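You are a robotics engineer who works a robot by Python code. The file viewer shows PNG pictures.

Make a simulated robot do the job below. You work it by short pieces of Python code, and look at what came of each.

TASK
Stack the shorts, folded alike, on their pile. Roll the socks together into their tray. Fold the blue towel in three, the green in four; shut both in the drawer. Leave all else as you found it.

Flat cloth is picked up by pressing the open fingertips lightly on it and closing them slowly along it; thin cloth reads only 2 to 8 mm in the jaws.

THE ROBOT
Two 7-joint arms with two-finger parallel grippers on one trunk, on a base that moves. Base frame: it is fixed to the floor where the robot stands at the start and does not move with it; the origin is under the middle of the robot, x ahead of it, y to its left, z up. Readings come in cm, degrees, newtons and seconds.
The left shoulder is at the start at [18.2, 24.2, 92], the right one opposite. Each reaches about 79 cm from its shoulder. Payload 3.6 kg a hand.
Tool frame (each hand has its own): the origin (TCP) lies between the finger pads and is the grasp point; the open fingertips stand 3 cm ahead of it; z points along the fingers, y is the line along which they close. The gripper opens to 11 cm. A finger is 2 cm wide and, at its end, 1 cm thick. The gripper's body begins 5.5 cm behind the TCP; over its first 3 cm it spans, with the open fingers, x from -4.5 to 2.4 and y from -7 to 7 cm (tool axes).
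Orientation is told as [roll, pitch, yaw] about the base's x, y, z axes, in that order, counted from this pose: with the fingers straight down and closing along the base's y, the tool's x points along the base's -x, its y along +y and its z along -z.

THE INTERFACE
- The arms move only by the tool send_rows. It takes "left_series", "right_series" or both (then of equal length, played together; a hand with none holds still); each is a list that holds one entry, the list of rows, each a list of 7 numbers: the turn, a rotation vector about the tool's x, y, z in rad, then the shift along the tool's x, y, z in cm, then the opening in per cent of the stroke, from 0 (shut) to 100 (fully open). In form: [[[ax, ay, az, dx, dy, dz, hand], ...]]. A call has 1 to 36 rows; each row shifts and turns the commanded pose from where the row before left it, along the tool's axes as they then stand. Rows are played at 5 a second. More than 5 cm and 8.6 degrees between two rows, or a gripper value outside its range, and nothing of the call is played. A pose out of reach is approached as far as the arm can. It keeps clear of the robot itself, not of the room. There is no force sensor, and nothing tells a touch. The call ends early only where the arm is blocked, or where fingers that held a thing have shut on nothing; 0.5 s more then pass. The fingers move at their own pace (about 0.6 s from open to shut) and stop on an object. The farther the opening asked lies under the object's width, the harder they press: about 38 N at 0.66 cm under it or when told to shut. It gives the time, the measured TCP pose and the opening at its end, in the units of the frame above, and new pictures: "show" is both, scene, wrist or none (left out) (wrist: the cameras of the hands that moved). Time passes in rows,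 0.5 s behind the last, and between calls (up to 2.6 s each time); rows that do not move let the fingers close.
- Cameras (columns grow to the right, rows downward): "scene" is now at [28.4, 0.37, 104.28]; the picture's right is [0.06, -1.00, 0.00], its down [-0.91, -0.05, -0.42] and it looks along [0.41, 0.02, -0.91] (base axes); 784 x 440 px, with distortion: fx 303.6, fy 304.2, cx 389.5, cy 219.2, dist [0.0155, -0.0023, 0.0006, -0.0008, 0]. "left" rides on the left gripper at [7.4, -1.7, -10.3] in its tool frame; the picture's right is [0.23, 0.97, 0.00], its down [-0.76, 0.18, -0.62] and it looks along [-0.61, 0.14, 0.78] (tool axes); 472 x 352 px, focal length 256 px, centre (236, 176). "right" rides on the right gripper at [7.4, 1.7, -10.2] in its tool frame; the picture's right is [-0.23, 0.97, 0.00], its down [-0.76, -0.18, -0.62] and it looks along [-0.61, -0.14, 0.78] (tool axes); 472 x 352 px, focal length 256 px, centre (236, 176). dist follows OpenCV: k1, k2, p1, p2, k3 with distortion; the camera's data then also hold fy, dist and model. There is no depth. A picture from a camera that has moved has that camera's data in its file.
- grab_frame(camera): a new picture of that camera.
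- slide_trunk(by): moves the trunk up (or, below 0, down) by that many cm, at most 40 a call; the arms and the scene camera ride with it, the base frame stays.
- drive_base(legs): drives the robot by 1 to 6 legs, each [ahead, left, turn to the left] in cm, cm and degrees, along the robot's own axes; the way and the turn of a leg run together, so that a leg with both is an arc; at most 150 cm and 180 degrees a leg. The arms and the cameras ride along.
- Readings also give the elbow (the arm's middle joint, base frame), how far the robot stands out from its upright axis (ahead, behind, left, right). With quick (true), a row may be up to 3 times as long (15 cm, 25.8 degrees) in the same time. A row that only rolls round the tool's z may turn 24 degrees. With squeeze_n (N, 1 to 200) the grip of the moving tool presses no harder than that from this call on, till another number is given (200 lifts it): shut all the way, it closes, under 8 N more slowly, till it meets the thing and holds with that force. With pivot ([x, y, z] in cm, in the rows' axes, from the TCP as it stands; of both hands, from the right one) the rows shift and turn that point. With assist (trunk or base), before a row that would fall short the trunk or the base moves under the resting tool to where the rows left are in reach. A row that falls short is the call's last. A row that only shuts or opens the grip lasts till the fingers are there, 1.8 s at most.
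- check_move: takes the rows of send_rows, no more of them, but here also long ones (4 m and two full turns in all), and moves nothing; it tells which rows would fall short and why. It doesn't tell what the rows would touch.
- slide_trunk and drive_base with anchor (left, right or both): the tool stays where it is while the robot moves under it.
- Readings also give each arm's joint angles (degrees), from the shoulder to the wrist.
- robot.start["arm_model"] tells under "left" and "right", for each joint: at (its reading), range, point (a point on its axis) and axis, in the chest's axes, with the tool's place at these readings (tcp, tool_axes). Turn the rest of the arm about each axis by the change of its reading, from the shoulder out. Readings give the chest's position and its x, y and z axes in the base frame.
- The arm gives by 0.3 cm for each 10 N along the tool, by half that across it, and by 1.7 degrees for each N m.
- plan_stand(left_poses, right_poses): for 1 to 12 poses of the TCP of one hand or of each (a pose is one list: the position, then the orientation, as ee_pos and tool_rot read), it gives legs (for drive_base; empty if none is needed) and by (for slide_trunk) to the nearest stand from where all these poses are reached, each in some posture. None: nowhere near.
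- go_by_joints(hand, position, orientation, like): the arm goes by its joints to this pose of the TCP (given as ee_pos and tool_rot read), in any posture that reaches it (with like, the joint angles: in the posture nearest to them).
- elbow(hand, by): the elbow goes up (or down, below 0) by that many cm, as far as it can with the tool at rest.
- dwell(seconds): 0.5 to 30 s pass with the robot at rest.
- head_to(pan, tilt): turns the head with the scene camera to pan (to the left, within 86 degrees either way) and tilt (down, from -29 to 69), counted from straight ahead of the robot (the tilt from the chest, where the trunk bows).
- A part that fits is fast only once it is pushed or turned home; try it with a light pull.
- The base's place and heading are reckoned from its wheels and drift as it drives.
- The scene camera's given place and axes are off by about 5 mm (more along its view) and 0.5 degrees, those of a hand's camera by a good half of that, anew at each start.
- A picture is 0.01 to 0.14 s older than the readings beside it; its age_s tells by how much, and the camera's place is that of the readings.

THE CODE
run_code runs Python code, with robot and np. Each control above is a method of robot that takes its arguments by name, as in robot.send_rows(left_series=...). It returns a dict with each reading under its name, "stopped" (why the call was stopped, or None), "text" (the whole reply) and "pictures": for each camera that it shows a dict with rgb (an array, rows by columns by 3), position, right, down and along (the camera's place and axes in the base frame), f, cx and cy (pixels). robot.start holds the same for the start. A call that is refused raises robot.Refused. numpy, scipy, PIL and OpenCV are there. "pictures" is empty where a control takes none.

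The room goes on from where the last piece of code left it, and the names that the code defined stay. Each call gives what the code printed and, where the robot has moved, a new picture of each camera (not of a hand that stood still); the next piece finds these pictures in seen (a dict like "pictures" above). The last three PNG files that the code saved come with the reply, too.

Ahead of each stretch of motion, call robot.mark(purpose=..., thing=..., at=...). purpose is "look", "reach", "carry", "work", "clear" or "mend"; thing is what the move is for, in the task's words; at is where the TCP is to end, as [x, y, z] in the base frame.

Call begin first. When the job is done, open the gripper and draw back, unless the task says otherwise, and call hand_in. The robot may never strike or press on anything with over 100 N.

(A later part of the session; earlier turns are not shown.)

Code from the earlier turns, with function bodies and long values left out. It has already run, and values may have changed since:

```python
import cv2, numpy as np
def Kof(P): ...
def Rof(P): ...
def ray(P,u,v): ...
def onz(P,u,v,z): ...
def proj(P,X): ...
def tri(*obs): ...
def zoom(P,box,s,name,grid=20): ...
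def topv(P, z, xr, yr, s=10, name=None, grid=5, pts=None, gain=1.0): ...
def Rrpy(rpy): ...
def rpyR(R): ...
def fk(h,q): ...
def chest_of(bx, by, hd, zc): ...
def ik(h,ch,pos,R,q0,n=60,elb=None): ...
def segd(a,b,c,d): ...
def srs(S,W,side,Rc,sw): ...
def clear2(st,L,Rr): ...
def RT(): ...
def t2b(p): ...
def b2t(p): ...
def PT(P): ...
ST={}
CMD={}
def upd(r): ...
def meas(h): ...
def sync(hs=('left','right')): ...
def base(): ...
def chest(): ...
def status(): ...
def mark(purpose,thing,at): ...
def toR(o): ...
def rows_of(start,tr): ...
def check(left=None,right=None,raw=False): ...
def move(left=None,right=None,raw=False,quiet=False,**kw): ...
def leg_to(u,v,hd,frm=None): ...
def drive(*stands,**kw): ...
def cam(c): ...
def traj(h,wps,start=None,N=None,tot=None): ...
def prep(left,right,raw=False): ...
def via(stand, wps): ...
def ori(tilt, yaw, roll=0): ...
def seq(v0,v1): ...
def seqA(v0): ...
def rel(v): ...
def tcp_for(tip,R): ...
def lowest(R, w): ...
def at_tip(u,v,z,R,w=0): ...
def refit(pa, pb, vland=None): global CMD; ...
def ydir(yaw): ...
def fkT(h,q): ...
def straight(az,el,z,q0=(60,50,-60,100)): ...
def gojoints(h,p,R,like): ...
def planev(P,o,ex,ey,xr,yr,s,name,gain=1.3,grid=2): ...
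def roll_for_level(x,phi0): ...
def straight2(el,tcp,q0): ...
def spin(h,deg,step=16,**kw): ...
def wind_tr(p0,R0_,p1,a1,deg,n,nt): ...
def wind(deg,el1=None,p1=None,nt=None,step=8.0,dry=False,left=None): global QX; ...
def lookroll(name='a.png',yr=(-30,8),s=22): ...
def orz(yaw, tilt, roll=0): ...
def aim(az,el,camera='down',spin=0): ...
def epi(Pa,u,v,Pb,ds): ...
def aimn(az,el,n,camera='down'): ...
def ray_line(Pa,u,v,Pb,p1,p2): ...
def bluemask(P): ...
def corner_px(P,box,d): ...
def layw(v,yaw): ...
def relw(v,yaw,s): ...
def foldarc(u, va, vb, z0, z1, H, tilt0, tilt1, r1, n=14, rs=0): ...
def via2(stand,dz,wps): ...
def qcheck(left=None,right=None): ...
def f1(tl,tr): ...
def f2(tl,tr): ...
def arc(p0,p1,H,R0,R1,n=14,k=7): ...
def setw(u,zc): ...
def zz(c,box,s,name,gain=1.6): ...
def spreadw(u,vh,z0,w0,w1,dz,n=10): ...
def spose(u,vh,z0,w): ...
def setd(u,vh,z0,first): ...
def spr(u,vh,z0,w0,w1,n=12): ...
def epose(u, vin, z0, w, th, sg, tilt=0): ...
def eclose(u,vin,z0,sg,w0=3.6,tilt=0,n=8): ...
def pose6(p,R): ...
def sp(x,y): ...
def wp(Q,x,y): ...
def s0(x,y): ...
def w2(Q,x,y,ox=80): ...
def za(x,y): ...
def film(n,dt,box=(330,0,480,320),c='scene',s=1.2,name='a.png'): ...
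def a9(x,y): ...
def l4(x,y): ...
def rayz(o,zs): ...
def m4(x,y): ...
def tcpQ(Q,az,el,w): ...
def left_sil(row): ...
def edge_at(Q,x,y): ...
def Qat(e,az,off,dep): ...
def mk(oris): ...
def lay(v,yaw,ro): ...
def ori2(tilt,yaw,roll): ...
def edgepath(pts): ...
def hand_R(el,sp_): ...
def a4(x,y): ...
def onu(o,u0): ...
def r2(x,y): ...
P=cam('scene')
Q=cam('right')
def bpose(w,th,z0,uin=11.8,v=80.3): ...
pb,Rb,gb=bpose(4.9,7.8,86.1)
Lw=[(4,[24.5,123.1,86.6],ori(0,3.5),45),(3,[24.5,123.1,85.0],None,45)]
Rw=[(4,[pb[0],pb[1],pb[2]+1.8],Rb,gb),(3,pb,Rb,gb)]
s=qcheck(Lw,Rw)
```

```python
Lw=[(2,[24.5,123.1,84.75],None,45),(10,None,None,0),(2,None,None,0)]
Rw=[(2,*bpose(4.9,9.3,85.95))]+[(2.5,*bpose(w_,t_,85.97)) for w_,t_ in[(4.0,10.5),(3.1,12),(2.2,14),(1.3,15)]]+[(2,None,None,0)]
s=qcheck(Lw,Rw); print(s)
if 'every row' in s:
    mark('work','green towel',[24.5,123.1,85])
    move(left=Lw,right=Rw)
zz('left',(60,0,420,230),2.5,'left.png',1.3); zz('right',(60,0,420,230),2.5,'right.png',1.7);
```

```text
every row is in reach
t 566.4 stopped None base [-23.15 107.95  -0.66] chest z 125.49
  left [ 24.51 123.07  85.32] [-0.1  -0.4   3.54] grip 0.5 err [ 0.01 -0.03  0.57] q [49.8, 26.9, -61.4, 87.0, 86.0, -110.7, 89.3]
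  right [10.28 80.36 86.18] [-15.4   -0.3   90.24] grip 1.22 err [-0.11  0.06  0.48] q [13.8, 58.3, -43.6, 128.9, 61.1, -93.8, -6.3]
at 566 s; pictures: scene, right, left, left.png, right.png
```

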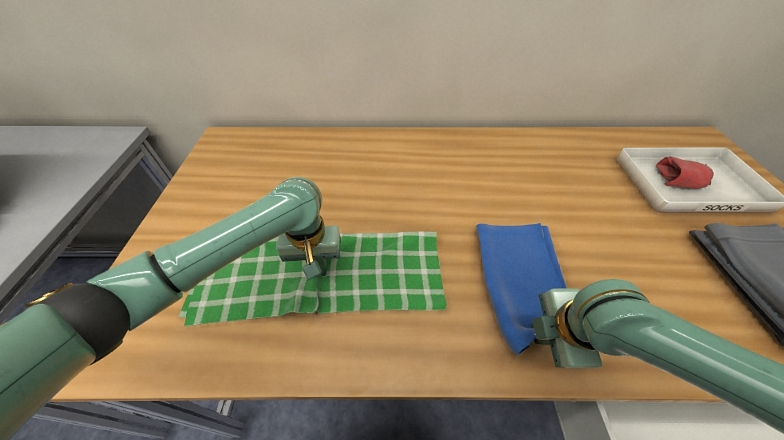

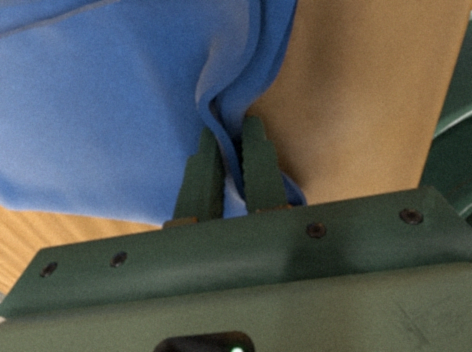

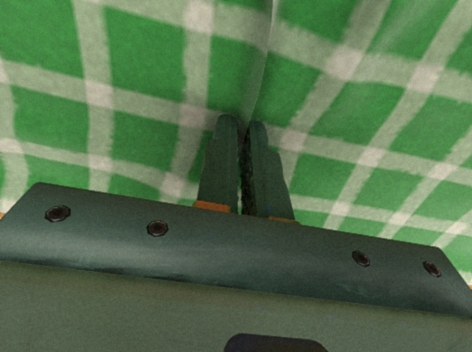

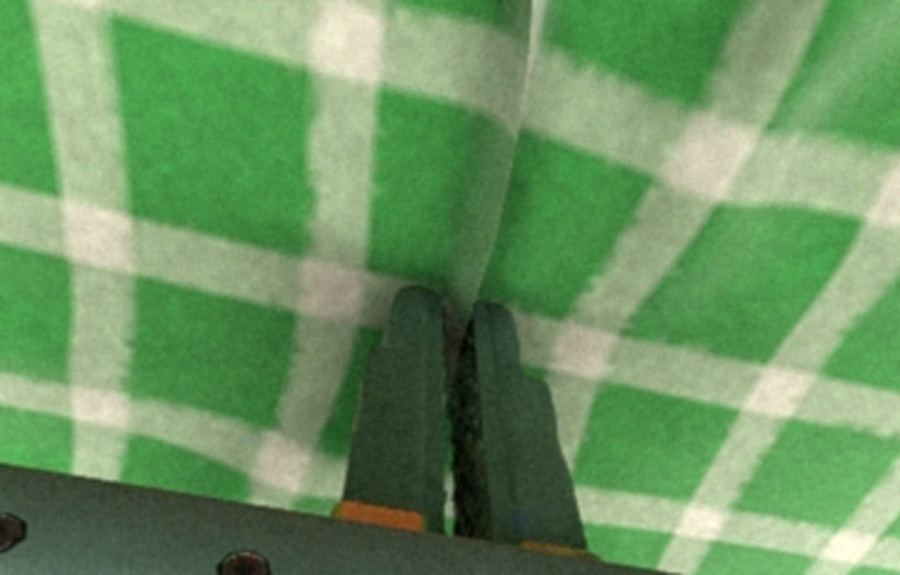

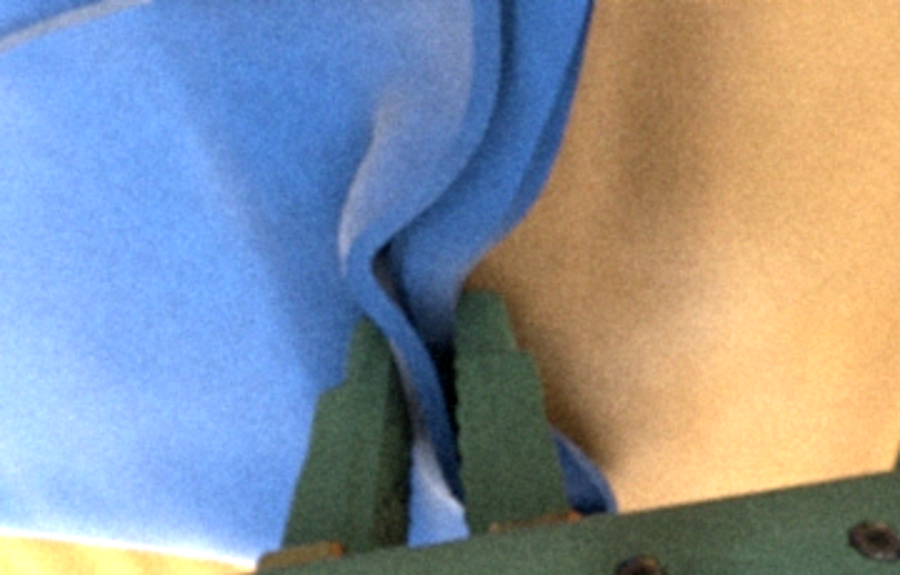

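```python
P=cam('scene'); topv(P,82.5,(-2,45),(60,160),10,'a.png');
Lw=[(7,[24.5,123.1,97],None,0)]
Rw=[(7,[13,80.2,97],ori(12,90),0)]
s=qcheck(Lw,Rw); print(s)
if 'every row' in s:
    mark('carry','green towel',[24.5,123.1,117])
    move(left=Lw,right=Rw)
zz('scene',(170,170,650,380),2.5,'b.png',1.3);
```

```text
every row is in reach
t 568.2 stopped None base [-23.15 107.95  -0.66] chest z 125.45
  left [ 24.46 123.13  97.06] [-0.   -0.1   3.54] grip 0.22 err [-0.04  0.03  0.06] q [63.2, 31.8, -63.2, 98.9, 109.0, -126.7, 107.0]
  right [12.99 80.24 96.99] [-12.1    0.1   90.24] grip 1.12 err [-0.01  0.04 -0.01] q [33.4, 61.2, -41.7, 134.8, 93.0, -115.7, 5.6]
at 568 s; pictures: scene, right, left, a.png, b.png
```

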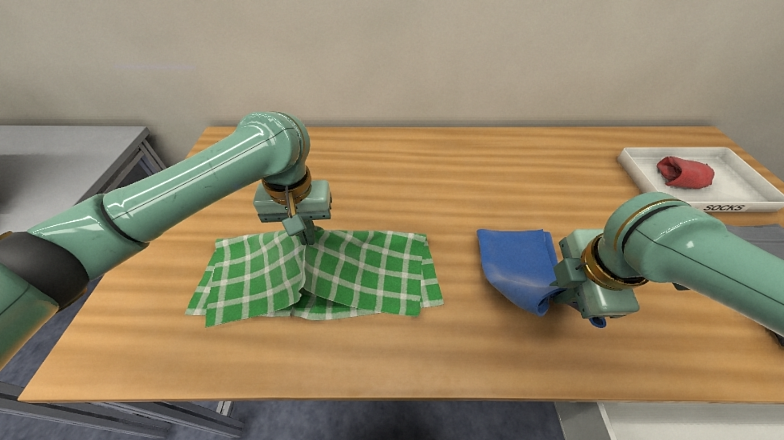

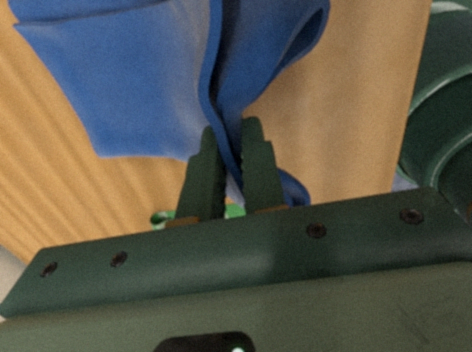

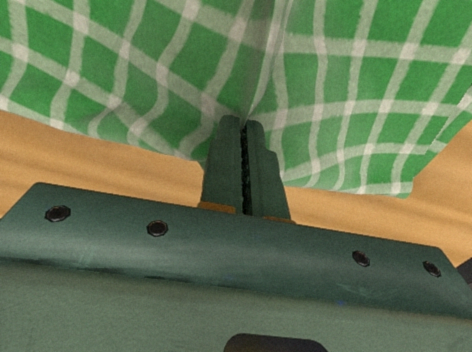

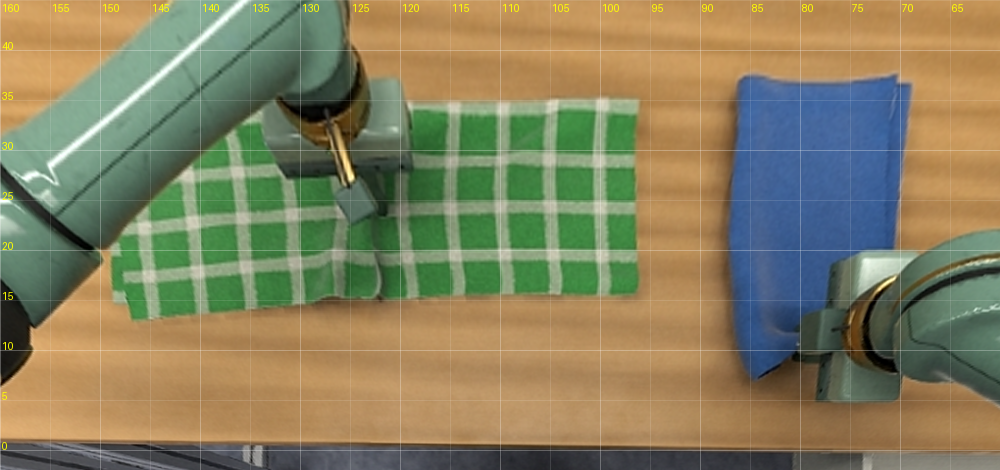

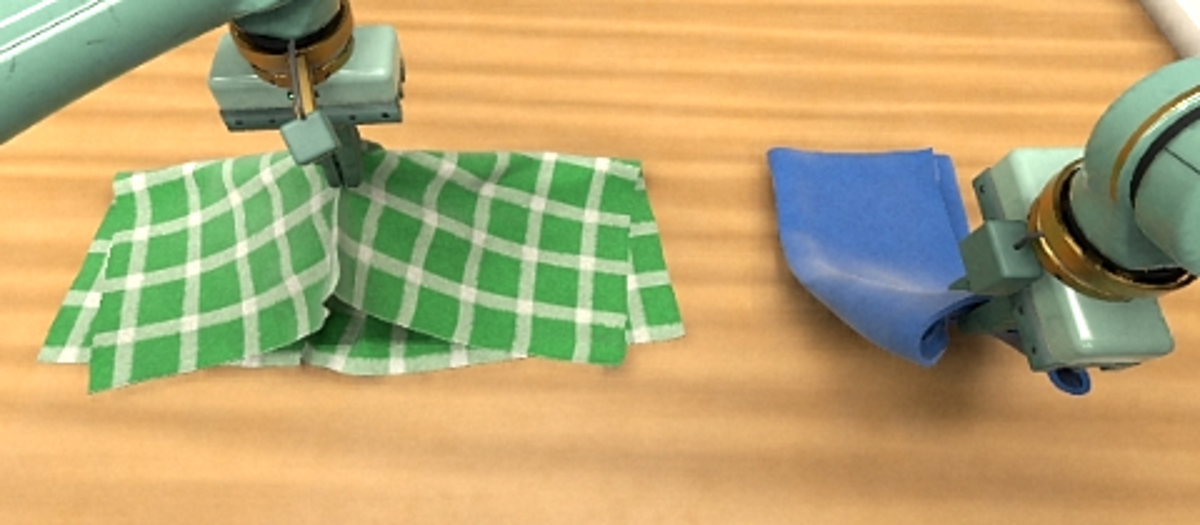

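```python
Lw=[(6,[24.5,123.1,88],None,0),(3,[24.5,123.1,88],None,30),(5,[24,124,97],None,30)]
Rw=[(7,[20,80,106],ori(5,90),0),(7,[24,80,115],ori(0,90),0)]
s=qcheck(Lw,Rw); print(s)
if 'every row' in s:
    mark('mend','green towel',[24.5,123.1,88])
    move(left=Lw,right=Rw)
upd(robot.head_to(pan=-45,tilt=50)); upd(robot.dwell(seconds=2))
P=cam('scene'); c=proj(P,np.array([[24,80,100.]]))[0]; zz(P,(int(c[0]-90),int(c[1]-110),int(c[0]+90),int(c[1]+90)),4,'b.png',1.4);
```

```text
every row is in reach
t 571.7 stopped None base [-23.15 107.95  -0.66] chest z 125.4
  left [ 24.07 123.99  97.03] [0.   0.   3.54] grip 3.28 err [ 0.07 -0.01  0.03] q [62.7, 33.4, -62.8, 100.4, 109.5, -126.8, 106.9]
  right [ 24.01  80.04 115.01] [-0.2   0.1  90.24] grip 1.08 err [0.01 0.04 0.01] q [91.1, 50.5, -67.9, 101.4, 144.6, -139.9, 13.5]
at 576 s; pictures: scene, right, left, b.png
```

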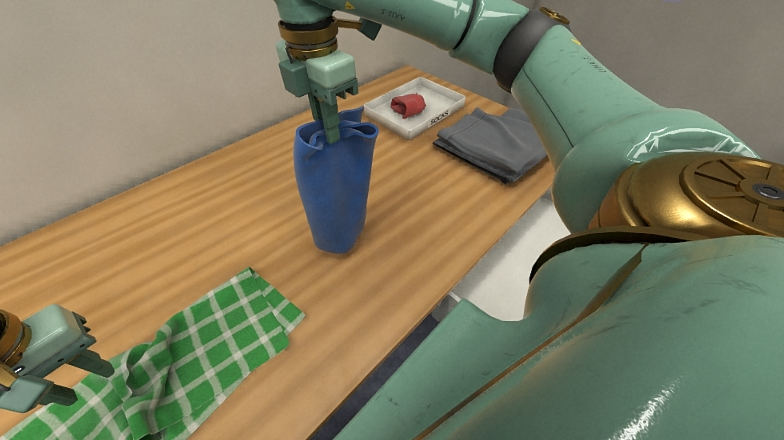

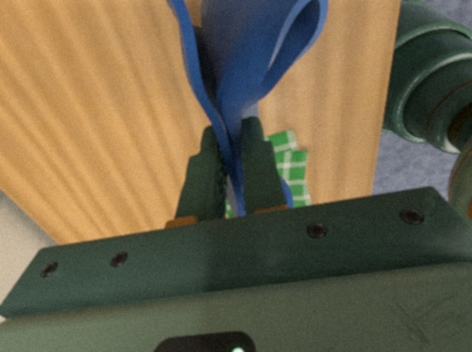

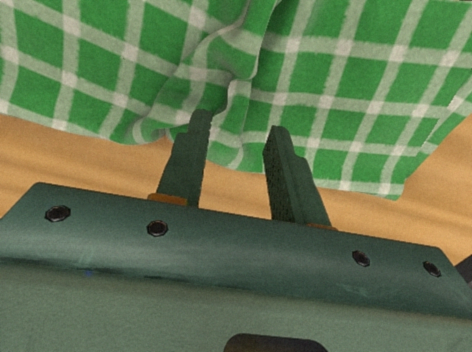

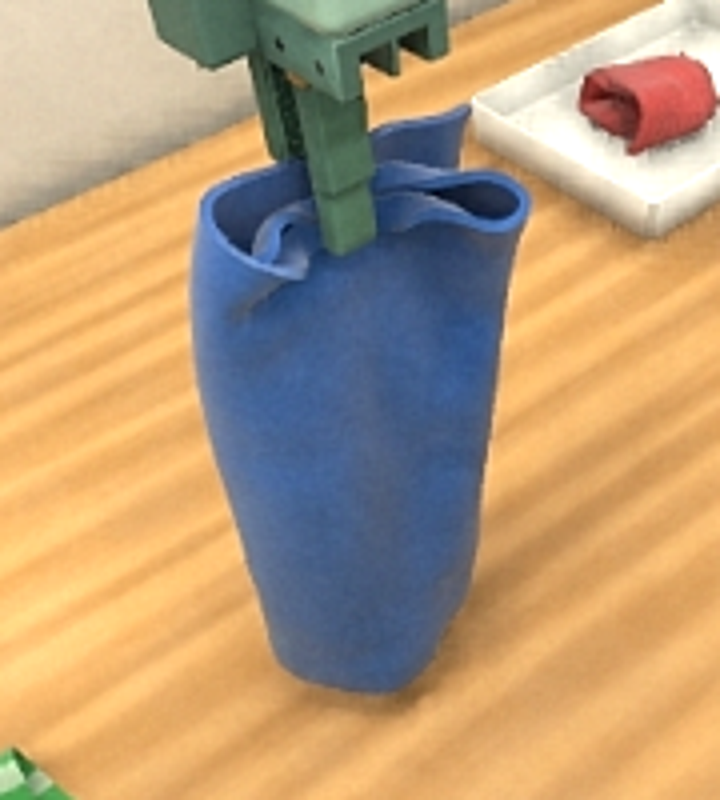

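```python
Rw=[(16,[-6,52,116],ori(0,40),0),(8,[-23,37,112],ori(0,0),0),(6,[-23,36,96],ori(0,0),0)]
Rl_=[(12,[-23,55,76],ori(0,0,-8),0),(6,[-23,61.5,69],ori(0,0,0),0)]
print(qcheck(None,Rw+Rl_))
b=base()
for st in[(b[0],b[1],-45),(b[0],b[1],-60)]:
    print(st,qcheck(None,via(st,[(10,[-23,37,112],ori(0,0),0),(6,[-23,36,96],ori(0,0),0)]+Rl_)))
```

```text
right hand would fall short: row 31, 32, 33, 34, 35, 36 (row 31: joint 2, 3 at its end (1 is at the shoulder); short by 1.1 cm and 0.0 degrees
(np.float64(-23.145651091850276), np.float64(107.94765010688214), -45) every row is in reach
(np.float64(-23.145651091850276), np.float64(107.94765010688214), -60) every row is in reach
at 577 s; pictures: scene
```

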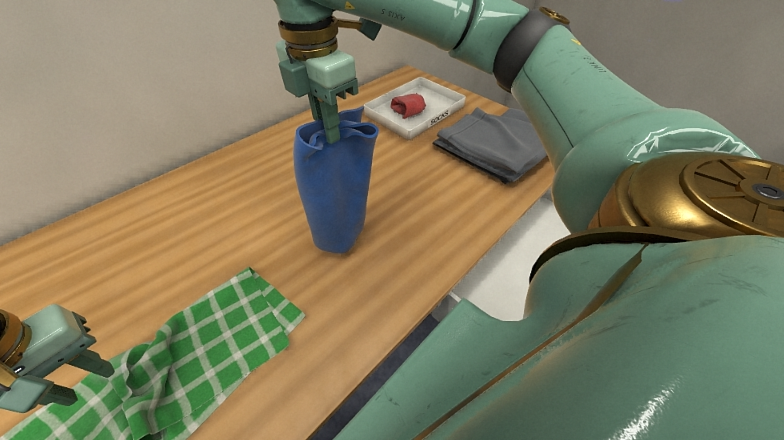

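```python
mark('carry','blue towel',[-23,61.5,68.5])
drive((-23,107,-55))
upd(robot.head_to(pan=-30,tilt=48)); upd(robot.dwell(seconds=1.5))
P=cam('scene'); topv(P,79,(-45,10),(0,90),11,'t.png');
```

```text
t 579.7 stopped None base [-23.03 107.07 -55.06] chest z 125.39
  left [17.7  78.36 96.99] [  0.     0.1  -50.96] grip 3.28 err [0. 0. 0.] q [62.7, 33.4, -62.8, 100.3, 109.6, -126.9, 106.9]
  right [-18.07  52.86 115.02] [-0.1   0.1  35.54] grip 0.97 err [0. 0. 0.] q [91.0, 50.5, -68.0, 101.3, 144.7, -139.9, 13.7]
at 583 s; pictures: scene, right, left, t.png
```

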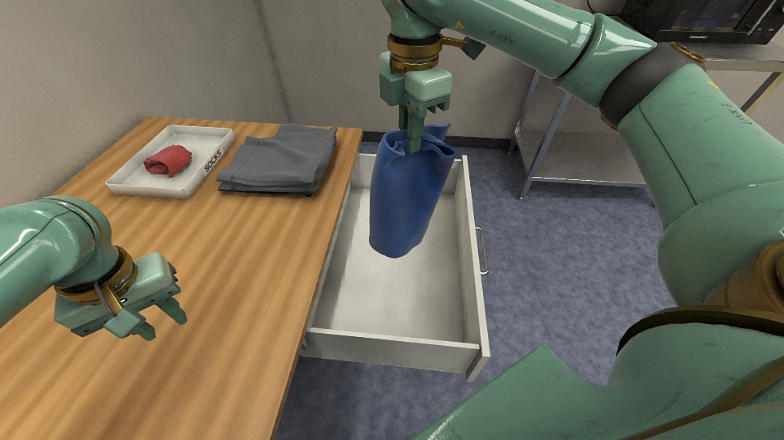

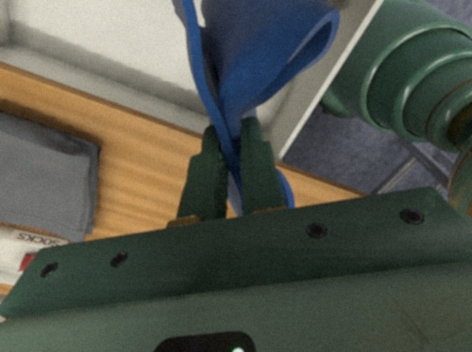

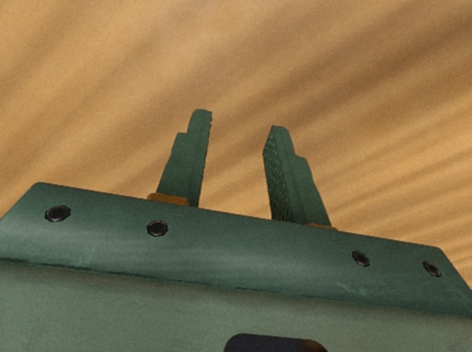

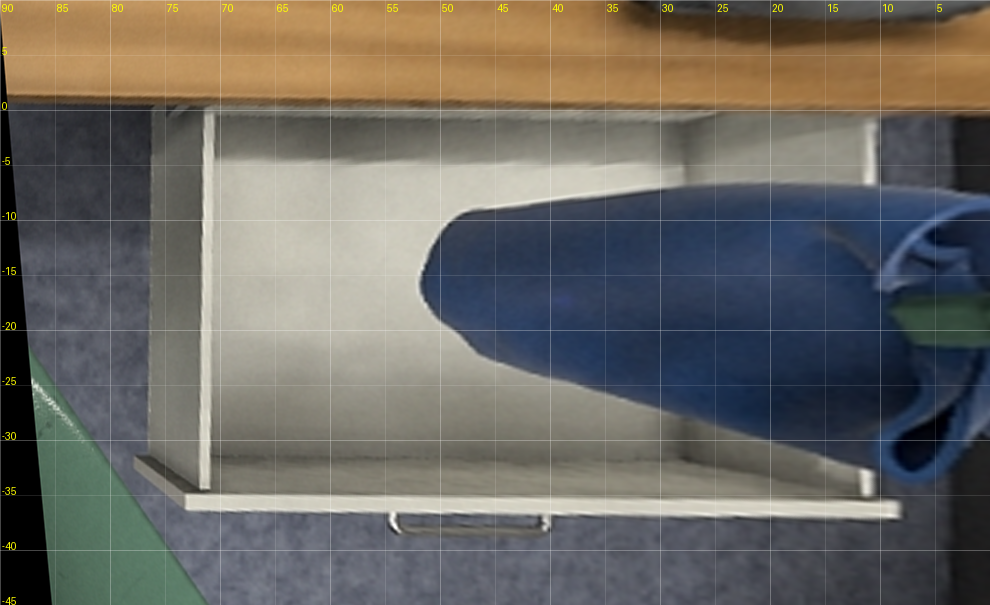

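```python
Rw=[(9,[-22.5,32,99],ori(0,0),0),(3,[-22.5,33.5,94],ori(0,0),0),(7,[-22.5,48,82.5],ori(0,0,-8),0),(5,[-22.5,56.5,73.5],ori(0,0,-10),0)]
s=qcheck(None,Rw+[(3,[-22.5,61.5,69.8],ori(0,0,0),0)]); print(s)
if 'every row' in s: move(right=Rw)
P=cam('scene'); topv(P,66,(-42,6),(5,80),13,'t.png',gain=1.3); zz('right',(0,0,472,250),2.2,'right.png',1.5);
```

```text
every row is in reach
t 588.3 stopped None base [-23.03 107.06 -55.06] chest z 125.38
  left [17.7  78.33 96.98] [ -0.     0.1  -50.86] grip 3.28 err [-0.01 -0.03 -0.01] q [62.7, 33.4, -62.8, 100.4, 109.6, -126.9, 106.9]
  right [-22.42  56.45  73.41] [-10.     0.1   -0.06] grip 0.86 err [ 0.08 -0.05 -0.09] q [34.3, 43.0, -65.2, 88.5, 59.7, -79.9, 15.4]
at 588 s; pictures: scene, right, t.png, right.png
```

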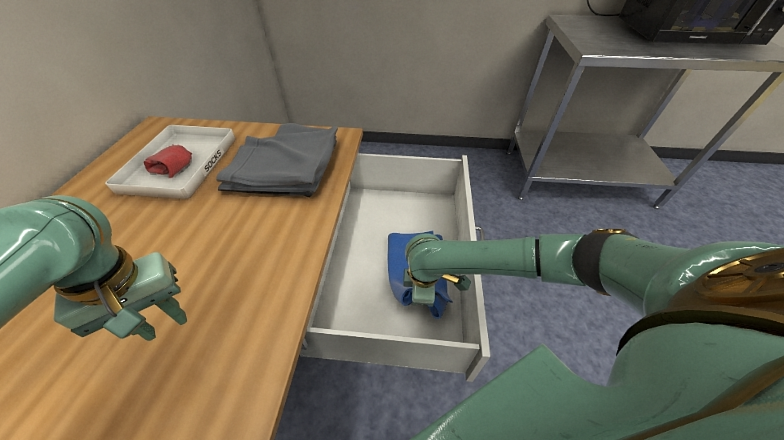

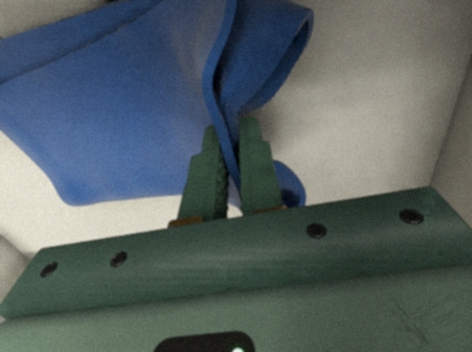

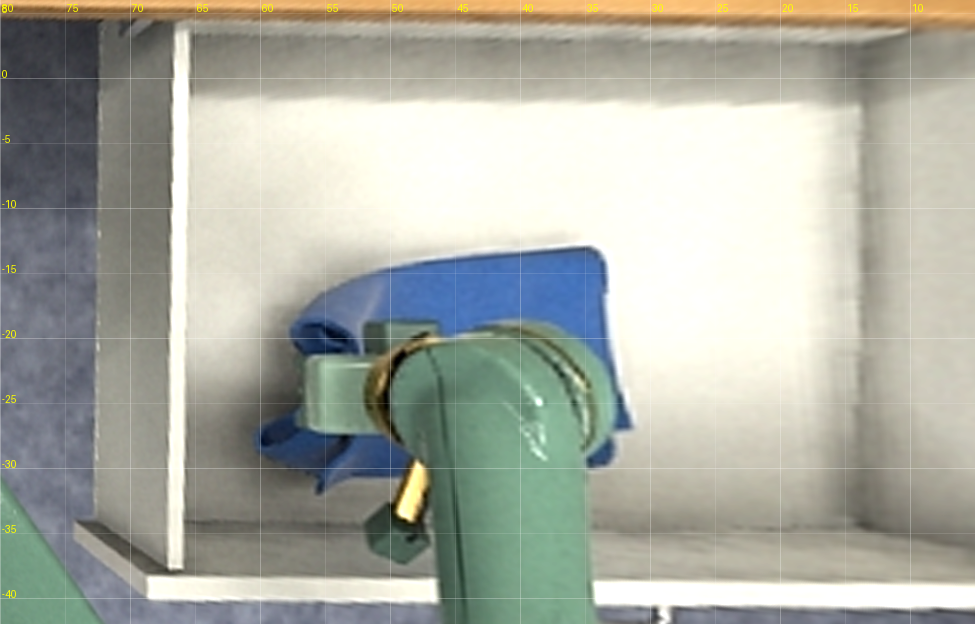

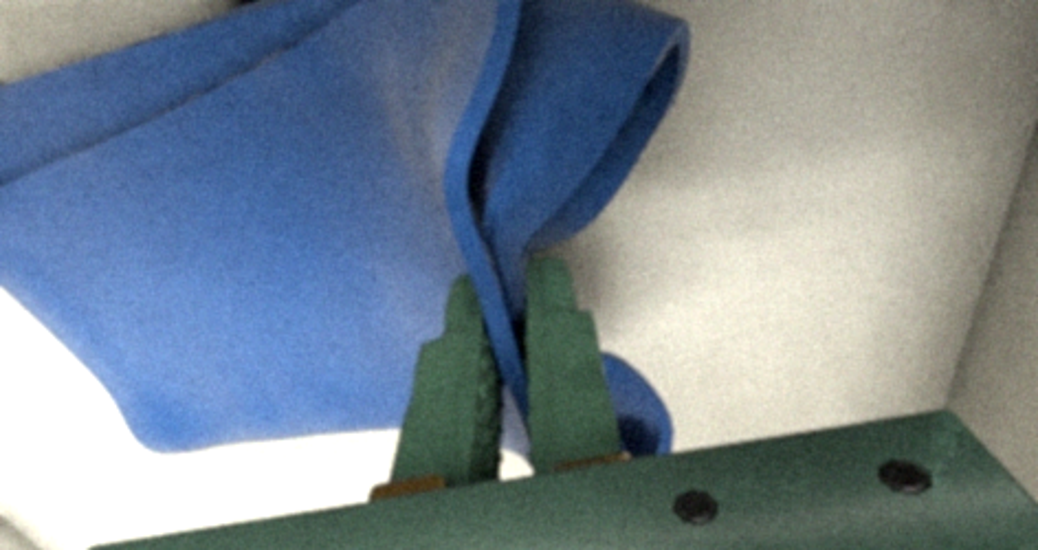

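```python
Rw=[(5,[-23.2,62.2,69.3],ori(0,0,4),0),(3,[-23.2,62.2,69.6],None,35),(3,[-23.2,62.6,73],None,45),(4,[-22.5,62,84],ori(0,0,0),45)]
s=qcheck(None,Rw); print(s)
if 'every row' in s:
    move(right=Rw[:1])
    mark('clear','blue towel',[-22.5,62,84])
    move(right=Rw[1:])
P=cam('scene'); topv(P,65.5,(-42,6),(5,80),13,'t.png',gain=1.3); Q=cam('right'); topv(Q,65.5,(-38,-5),(30,74),20,'right.png',grid=2,gain=1.5);
```

```text
every row is in reach
t 589.8 stopped None base [-23.03 107.06 -55.06] chest z 125.38
  left [17.72 78.33 96.98] [ -0.     0.1  -50.86] grip 3.28 err [ 0.01 -0.03 -0.01] q [62.7, 33.4, -62.8, 100.4, 109.6, -126.9, 106.9]
  right [-23.14  62.12  69.31] [4.3  0.   0.14] grip 0.83 err [ 0.06 -0.08  0.01] q [31.4, 40.2, -65.8, 82.1, 71.3, -76.6, 6.7]
t 592.5 stopped None base [-23.03 107.06 -55.06] chest z 125.38
  left [17.71 78.33 96.97] [ -0.     0.1  -50.86] grip 3.28 err [ 0.   -0.03 -0.02] q [62.7, 33.4, -62.8, 100.3, 109.5, -126.9, 106.9]
  right [-22.54  61.93  83.94] [-0.2   0.    0.34] grip 4.93 err [-0.04 -0.07 -0.06] q [39.7, 52.6, -64.2, 111.7, 83.2, -98.8, 29.1]
at 593 s; pictures: scene, right, t.png, right.png
```

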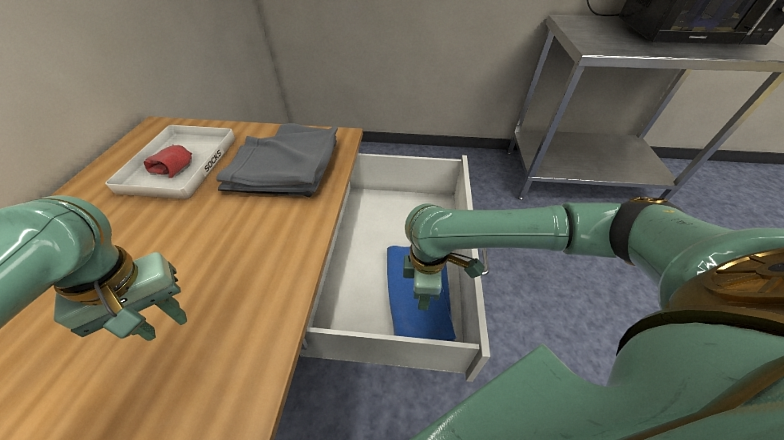

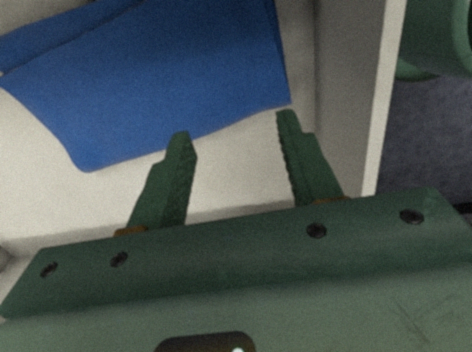

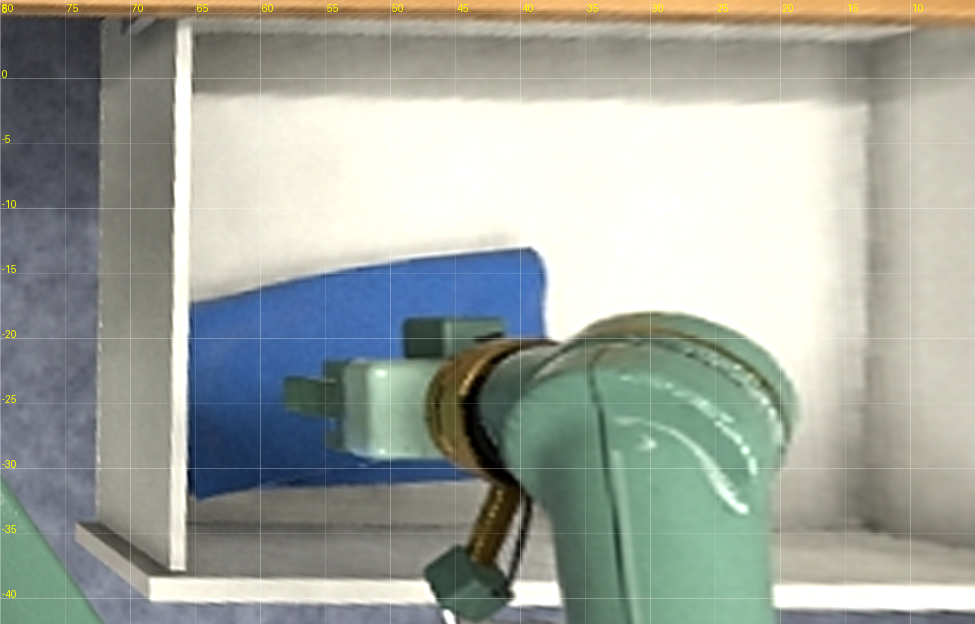

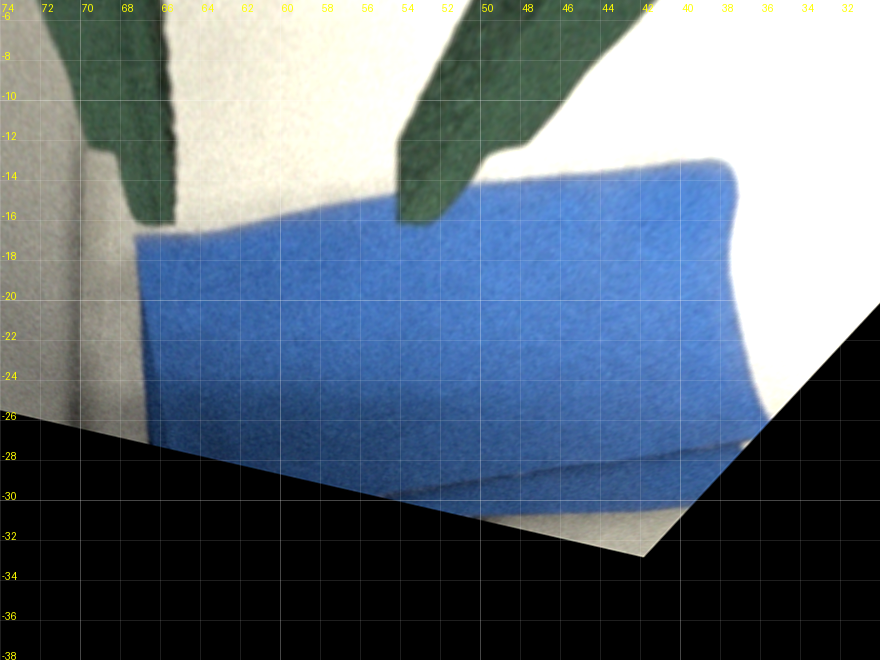

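```python
st=(-23,122,0)
Rw=[(4,[-22,61,93],None,45)]+via(st,[(7,[19,100,97],ori(0,0),12)])
Lw=via(st,[(11,[19,144,97],ori(0,0),12)])
s=qcheck(Lw,Rw); print(s)
if 'every row' in s:
    mark('mend','green towel',[19,122,86])
    move(left=Lw,right=Rw,quiet=True)
    Pb=cam('scene'); topv(Pb,65.5,(-42,6),(5,80),13,'a.png',gain=1.3)
    drive(st); upd(robot.head_to(pan=0,tilt=52))
P=cam('scene'); topv(P,82.6,(-3,45),(85,162),13,'t.png');
```

```text
every row is in reach
t 598.5 stopped None base [-22.71 121.7    1.34] chest z 125.4
  left [ 18.31 144.25  97.01] [ 0.1  -0.1   1.54] grip 1.48 err [0. 0. 0.] q [58.3, 45.9, -61.3, 114.1, 110.6, -124.5, 103.5]
  right [ 19.18 100.22  96.98] [-0.   -0.1   1.14] grip 1.33 err [0. 0. 0.] q [65.2, 49.8, -70.2, 114.4, 109.2, -115.2, 98.9]
at 600 s; pictures: scene, right, left, a.png, t.png
```

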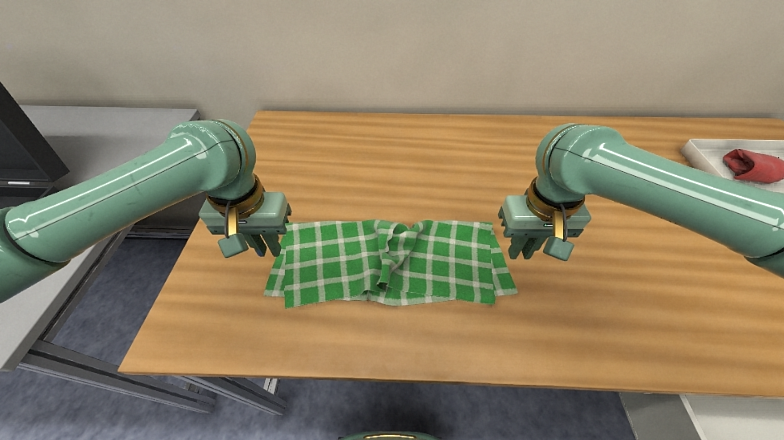

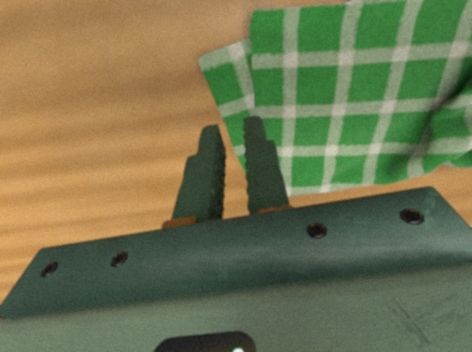

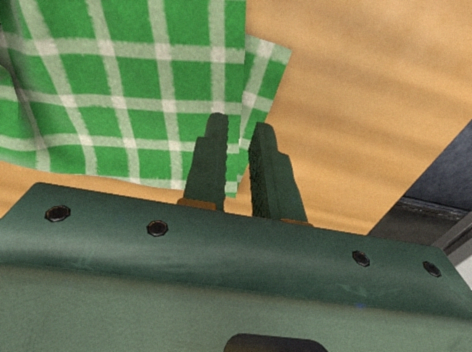

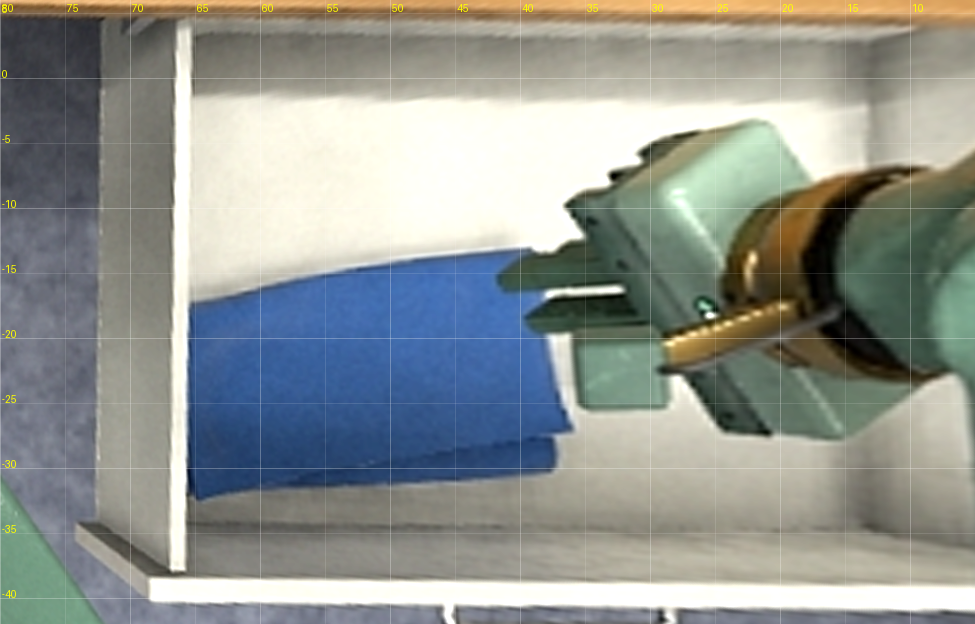

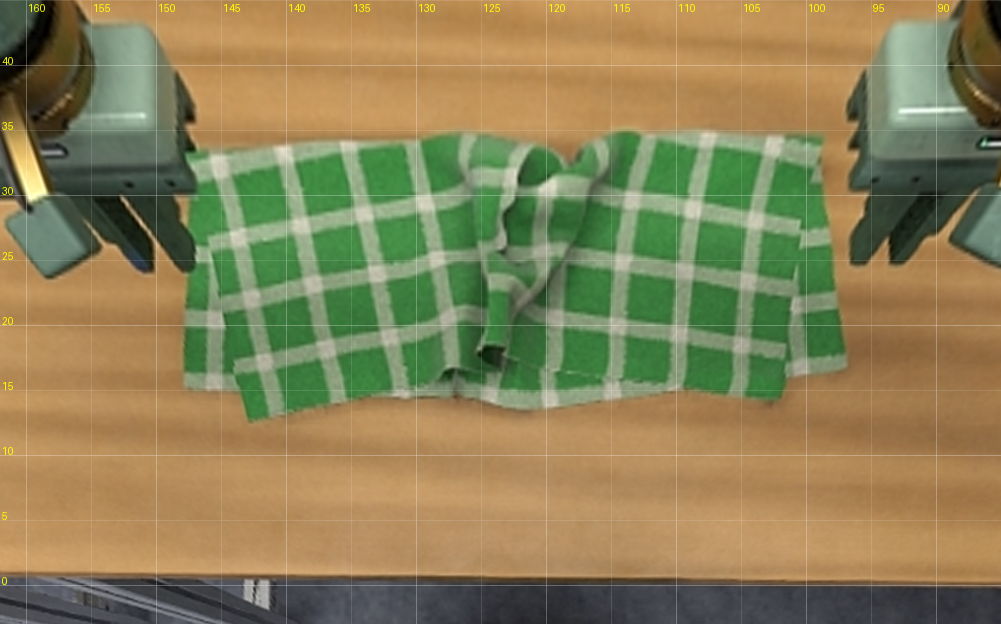

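```python
Lw=[(11,[13.6,141.9,88.3],ori(2,-80),29)]
Rw=[(11,[14.9,103.3,88.6],ori(2,86),27)]
s=qcheck(Lw,Rw); print(s)
if 'every row' in s:
    mark('mend','green towel',[14.3,122.5,85.3])
    move(left=Lw,right=Rw)
Q=cam('left'); topv(Q,82.3,(8,22),(134,150),50,'left.png',grid=1,gain=1.3)
Q=cam('right'); topv(Q,82.7,(8,22),(95,111),50,'right.png',grid=1,gain=1.5);
```

```text
every row is in reach
t 602.5 stopped None base [-22.71 121.69   1.34] chest z 125.36
  left [ 13.6  141.9   88.29] [  1.8   -0.4  -80.06] grip 3.17 err [ 0.    0.   -0.01] q [38.0, 42.1, -56.4, 117.7, 89.4, -119.6, 19.3]
  right [ 14.91 103.27  88.62] [-1.8  -0.2  86.24] grip 2.81 err [ 0.01 -0.03  0.02] q [49.0, 45.3, -69.0, 117.0, 89.9, -110.3, 15.8]
at 602 s; pictures: scene, right, left, left.png, right.png
```

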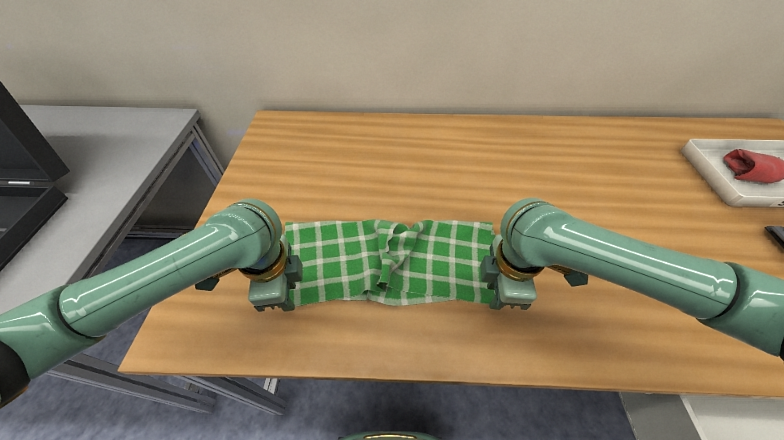

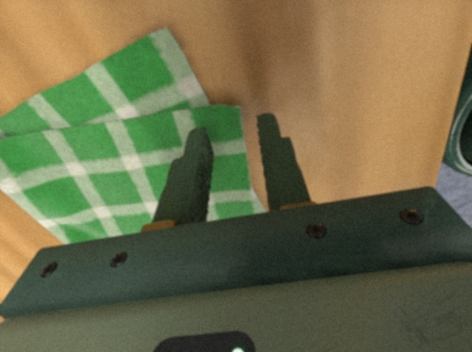

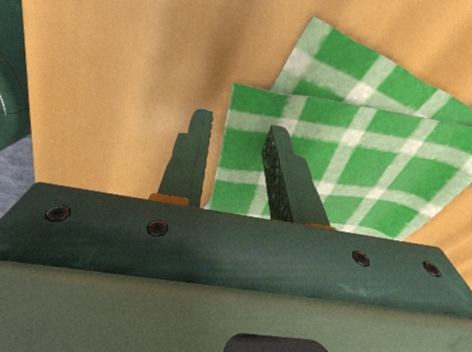

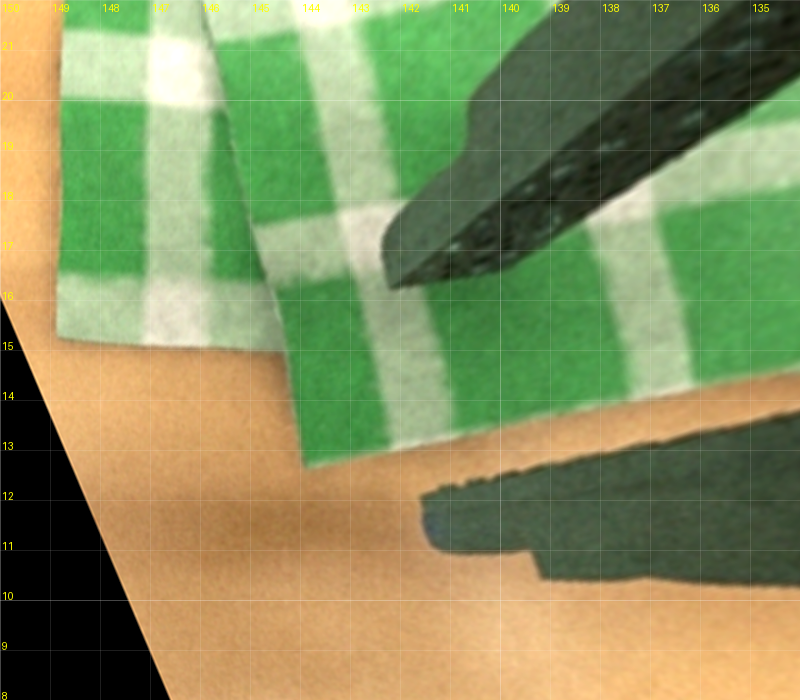

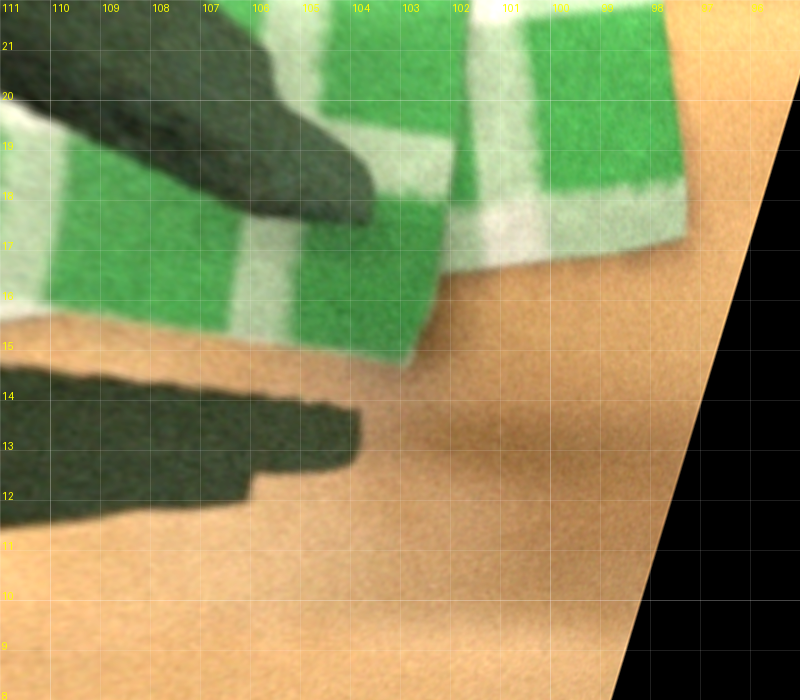

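```python
def upose(uin,v,z0,w,th,yaw):
    R=ori(th,yaw); y=R[:,1]*np.sign(R[0,1]); 
    p=np.array([uin,v,0])-w/2*y-3*R[:,2]; p[2]=z0-w/2*y[2]-3*(1+R[2,2])
    return p,R,w/11*100
def uclose(uin,v,z0,w0,yaw,th0=4,th1=7,n=8):
    out=[]
    for w in np.linspace(w0,0.3,5)[1:]:
        p,R,g_=upose(uin,v,z0,w,th0+(th1-th0)*(w0-w)/(w0-0.3),yaw); out.append((n/4,p,R,g_ if w>0.4 else 0))
    return out+[(2,None,None,0)]
pl,Rl,gl=upose(15.4,143.3,85.0,3.17,4,-80); pr,Rr,gr=upose(16.9,103.7,85.5,2.85,4,84)
move(left=[(3,pl+[0,0,1],Rl,gl),(2,pl,Rl,gl)],right=[(3,pr+[0,0,1],Rr,gr),(2,pr,Rr,gr)])
el=meas('left')[0][2]-CMD['left'][0][2]; er=meas('right')[0][2]-CMD['right'][0][2]
zz('left',(120,30,360,200),3,'a.png',1.4); zz('right',(120,30,360,200),3,'b.png',1.7);
```

```text
t 603.8 stopped None base [-22.71 121.69   1.34] chest z 125.4
  left [ 13.67 142.98  85.29] [  4.    -0.7  -80.16] grip 3.13 err [ 0.04 -0.05  0.41] q [33.1, 42.6, -55.3, 115.2, 79.6, -111.9, 11.9]
  right [ 15.31 103.8   85.78] [-4.3  -0.6  83.84] grip 2.81 err [ 0.03 -0.05  0.39] q [45.3, 43.4, -69.4, 113.8, 81.2, -105.3, 14.9]
at 604 s; pictures: scene, right, left, a.png, b.png
```

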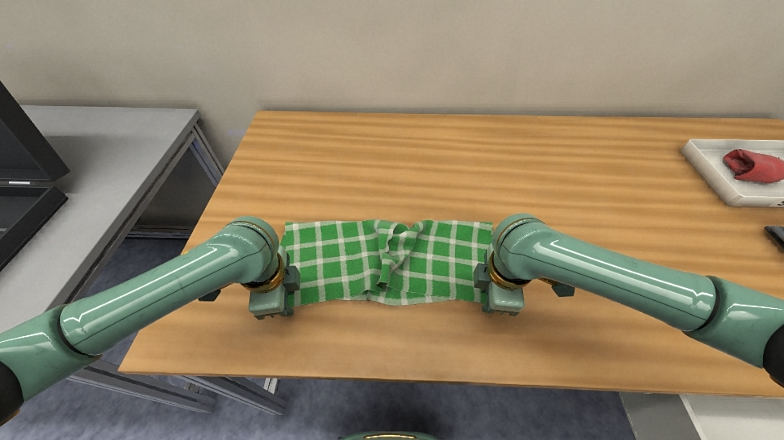

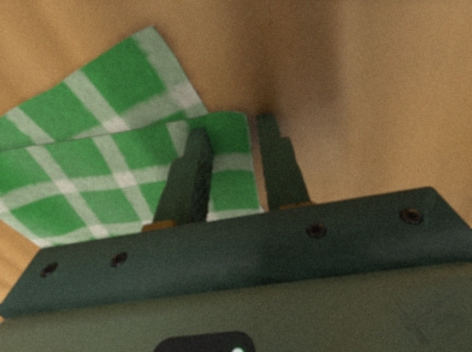

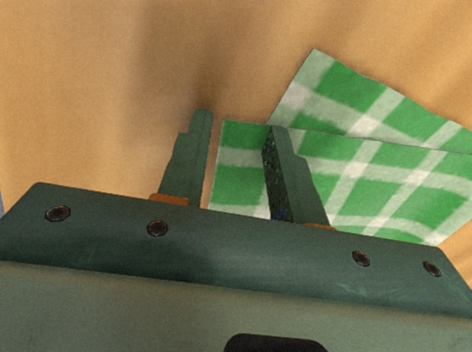

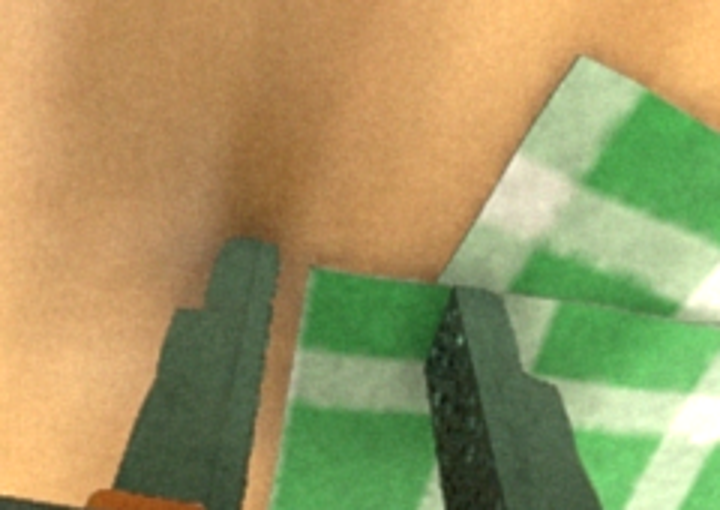

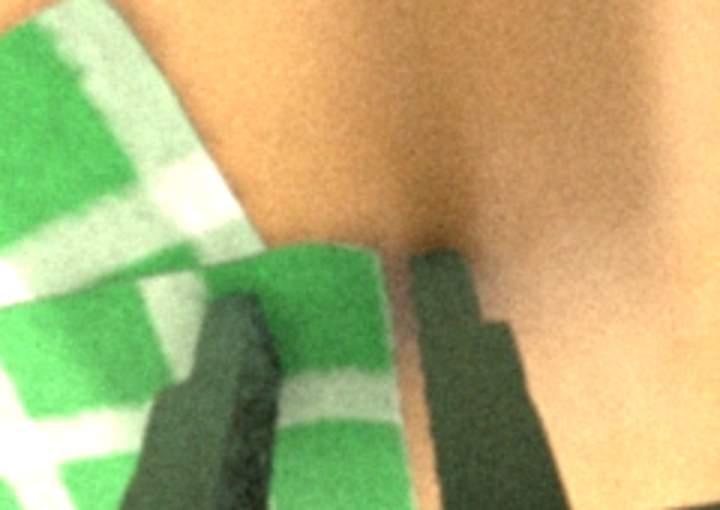

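```python
move(left=uclose(15.4,143.3,85.05,3.13,-80),right=uclose(16.9,103.7,85.55,2.81,84))
if ST['left_grip_width']>0.1 and ST['right_grip_width']>0.1:
    move(left=[(6,[17,146.5,94],ori(3,-88),0)],right=[(6,[18,99.5,94.4],ori(3,88),0)])
zz('scene',(220,180,560,340),3,'a.png',1.3);
```

```text
t 605.8 stopped None base [-22.71 121.68   1.34] chest z 125.36
  left [ 14.85 143.16  85.29] [  7.    -1.2  -80.26] grip 0.18 err [-0.04 -0.12  0.28] q [32.8, 42.5, -54.8, 114.8, 75.8, -109.5, 9.9]
  right [ 16.3  103.72  85.81] [-7.1  -1.   83.94] grip 0.4 err [-0.08  0.01  0.3 ] q [45.0, 43.5, -68.9, 113.7, 77.9, -103.6, 13.8]
t 608.1 stopped None base [-22.71 121.69   1.34] chest z 125.37
  left [ 17.05 146.45  93.95] [  2.9   -0.3  -88.26] grip 0.14 err [ 0.05 -0.05 -0.05] q [46.1, 48.9, -53.2, 117.3, 100.5, -121.0, 7.3]
  right [18.1  99.57 94.35] [-2.7  -0.4  87.84] grip 0.25 err [ 0.1   0.07 -0.05] q [56.6, 51.1, -65.7, 117.3, 100.7, -113.0, 10.5]
at 608 s; pictures: scene, right, left, a.png
```

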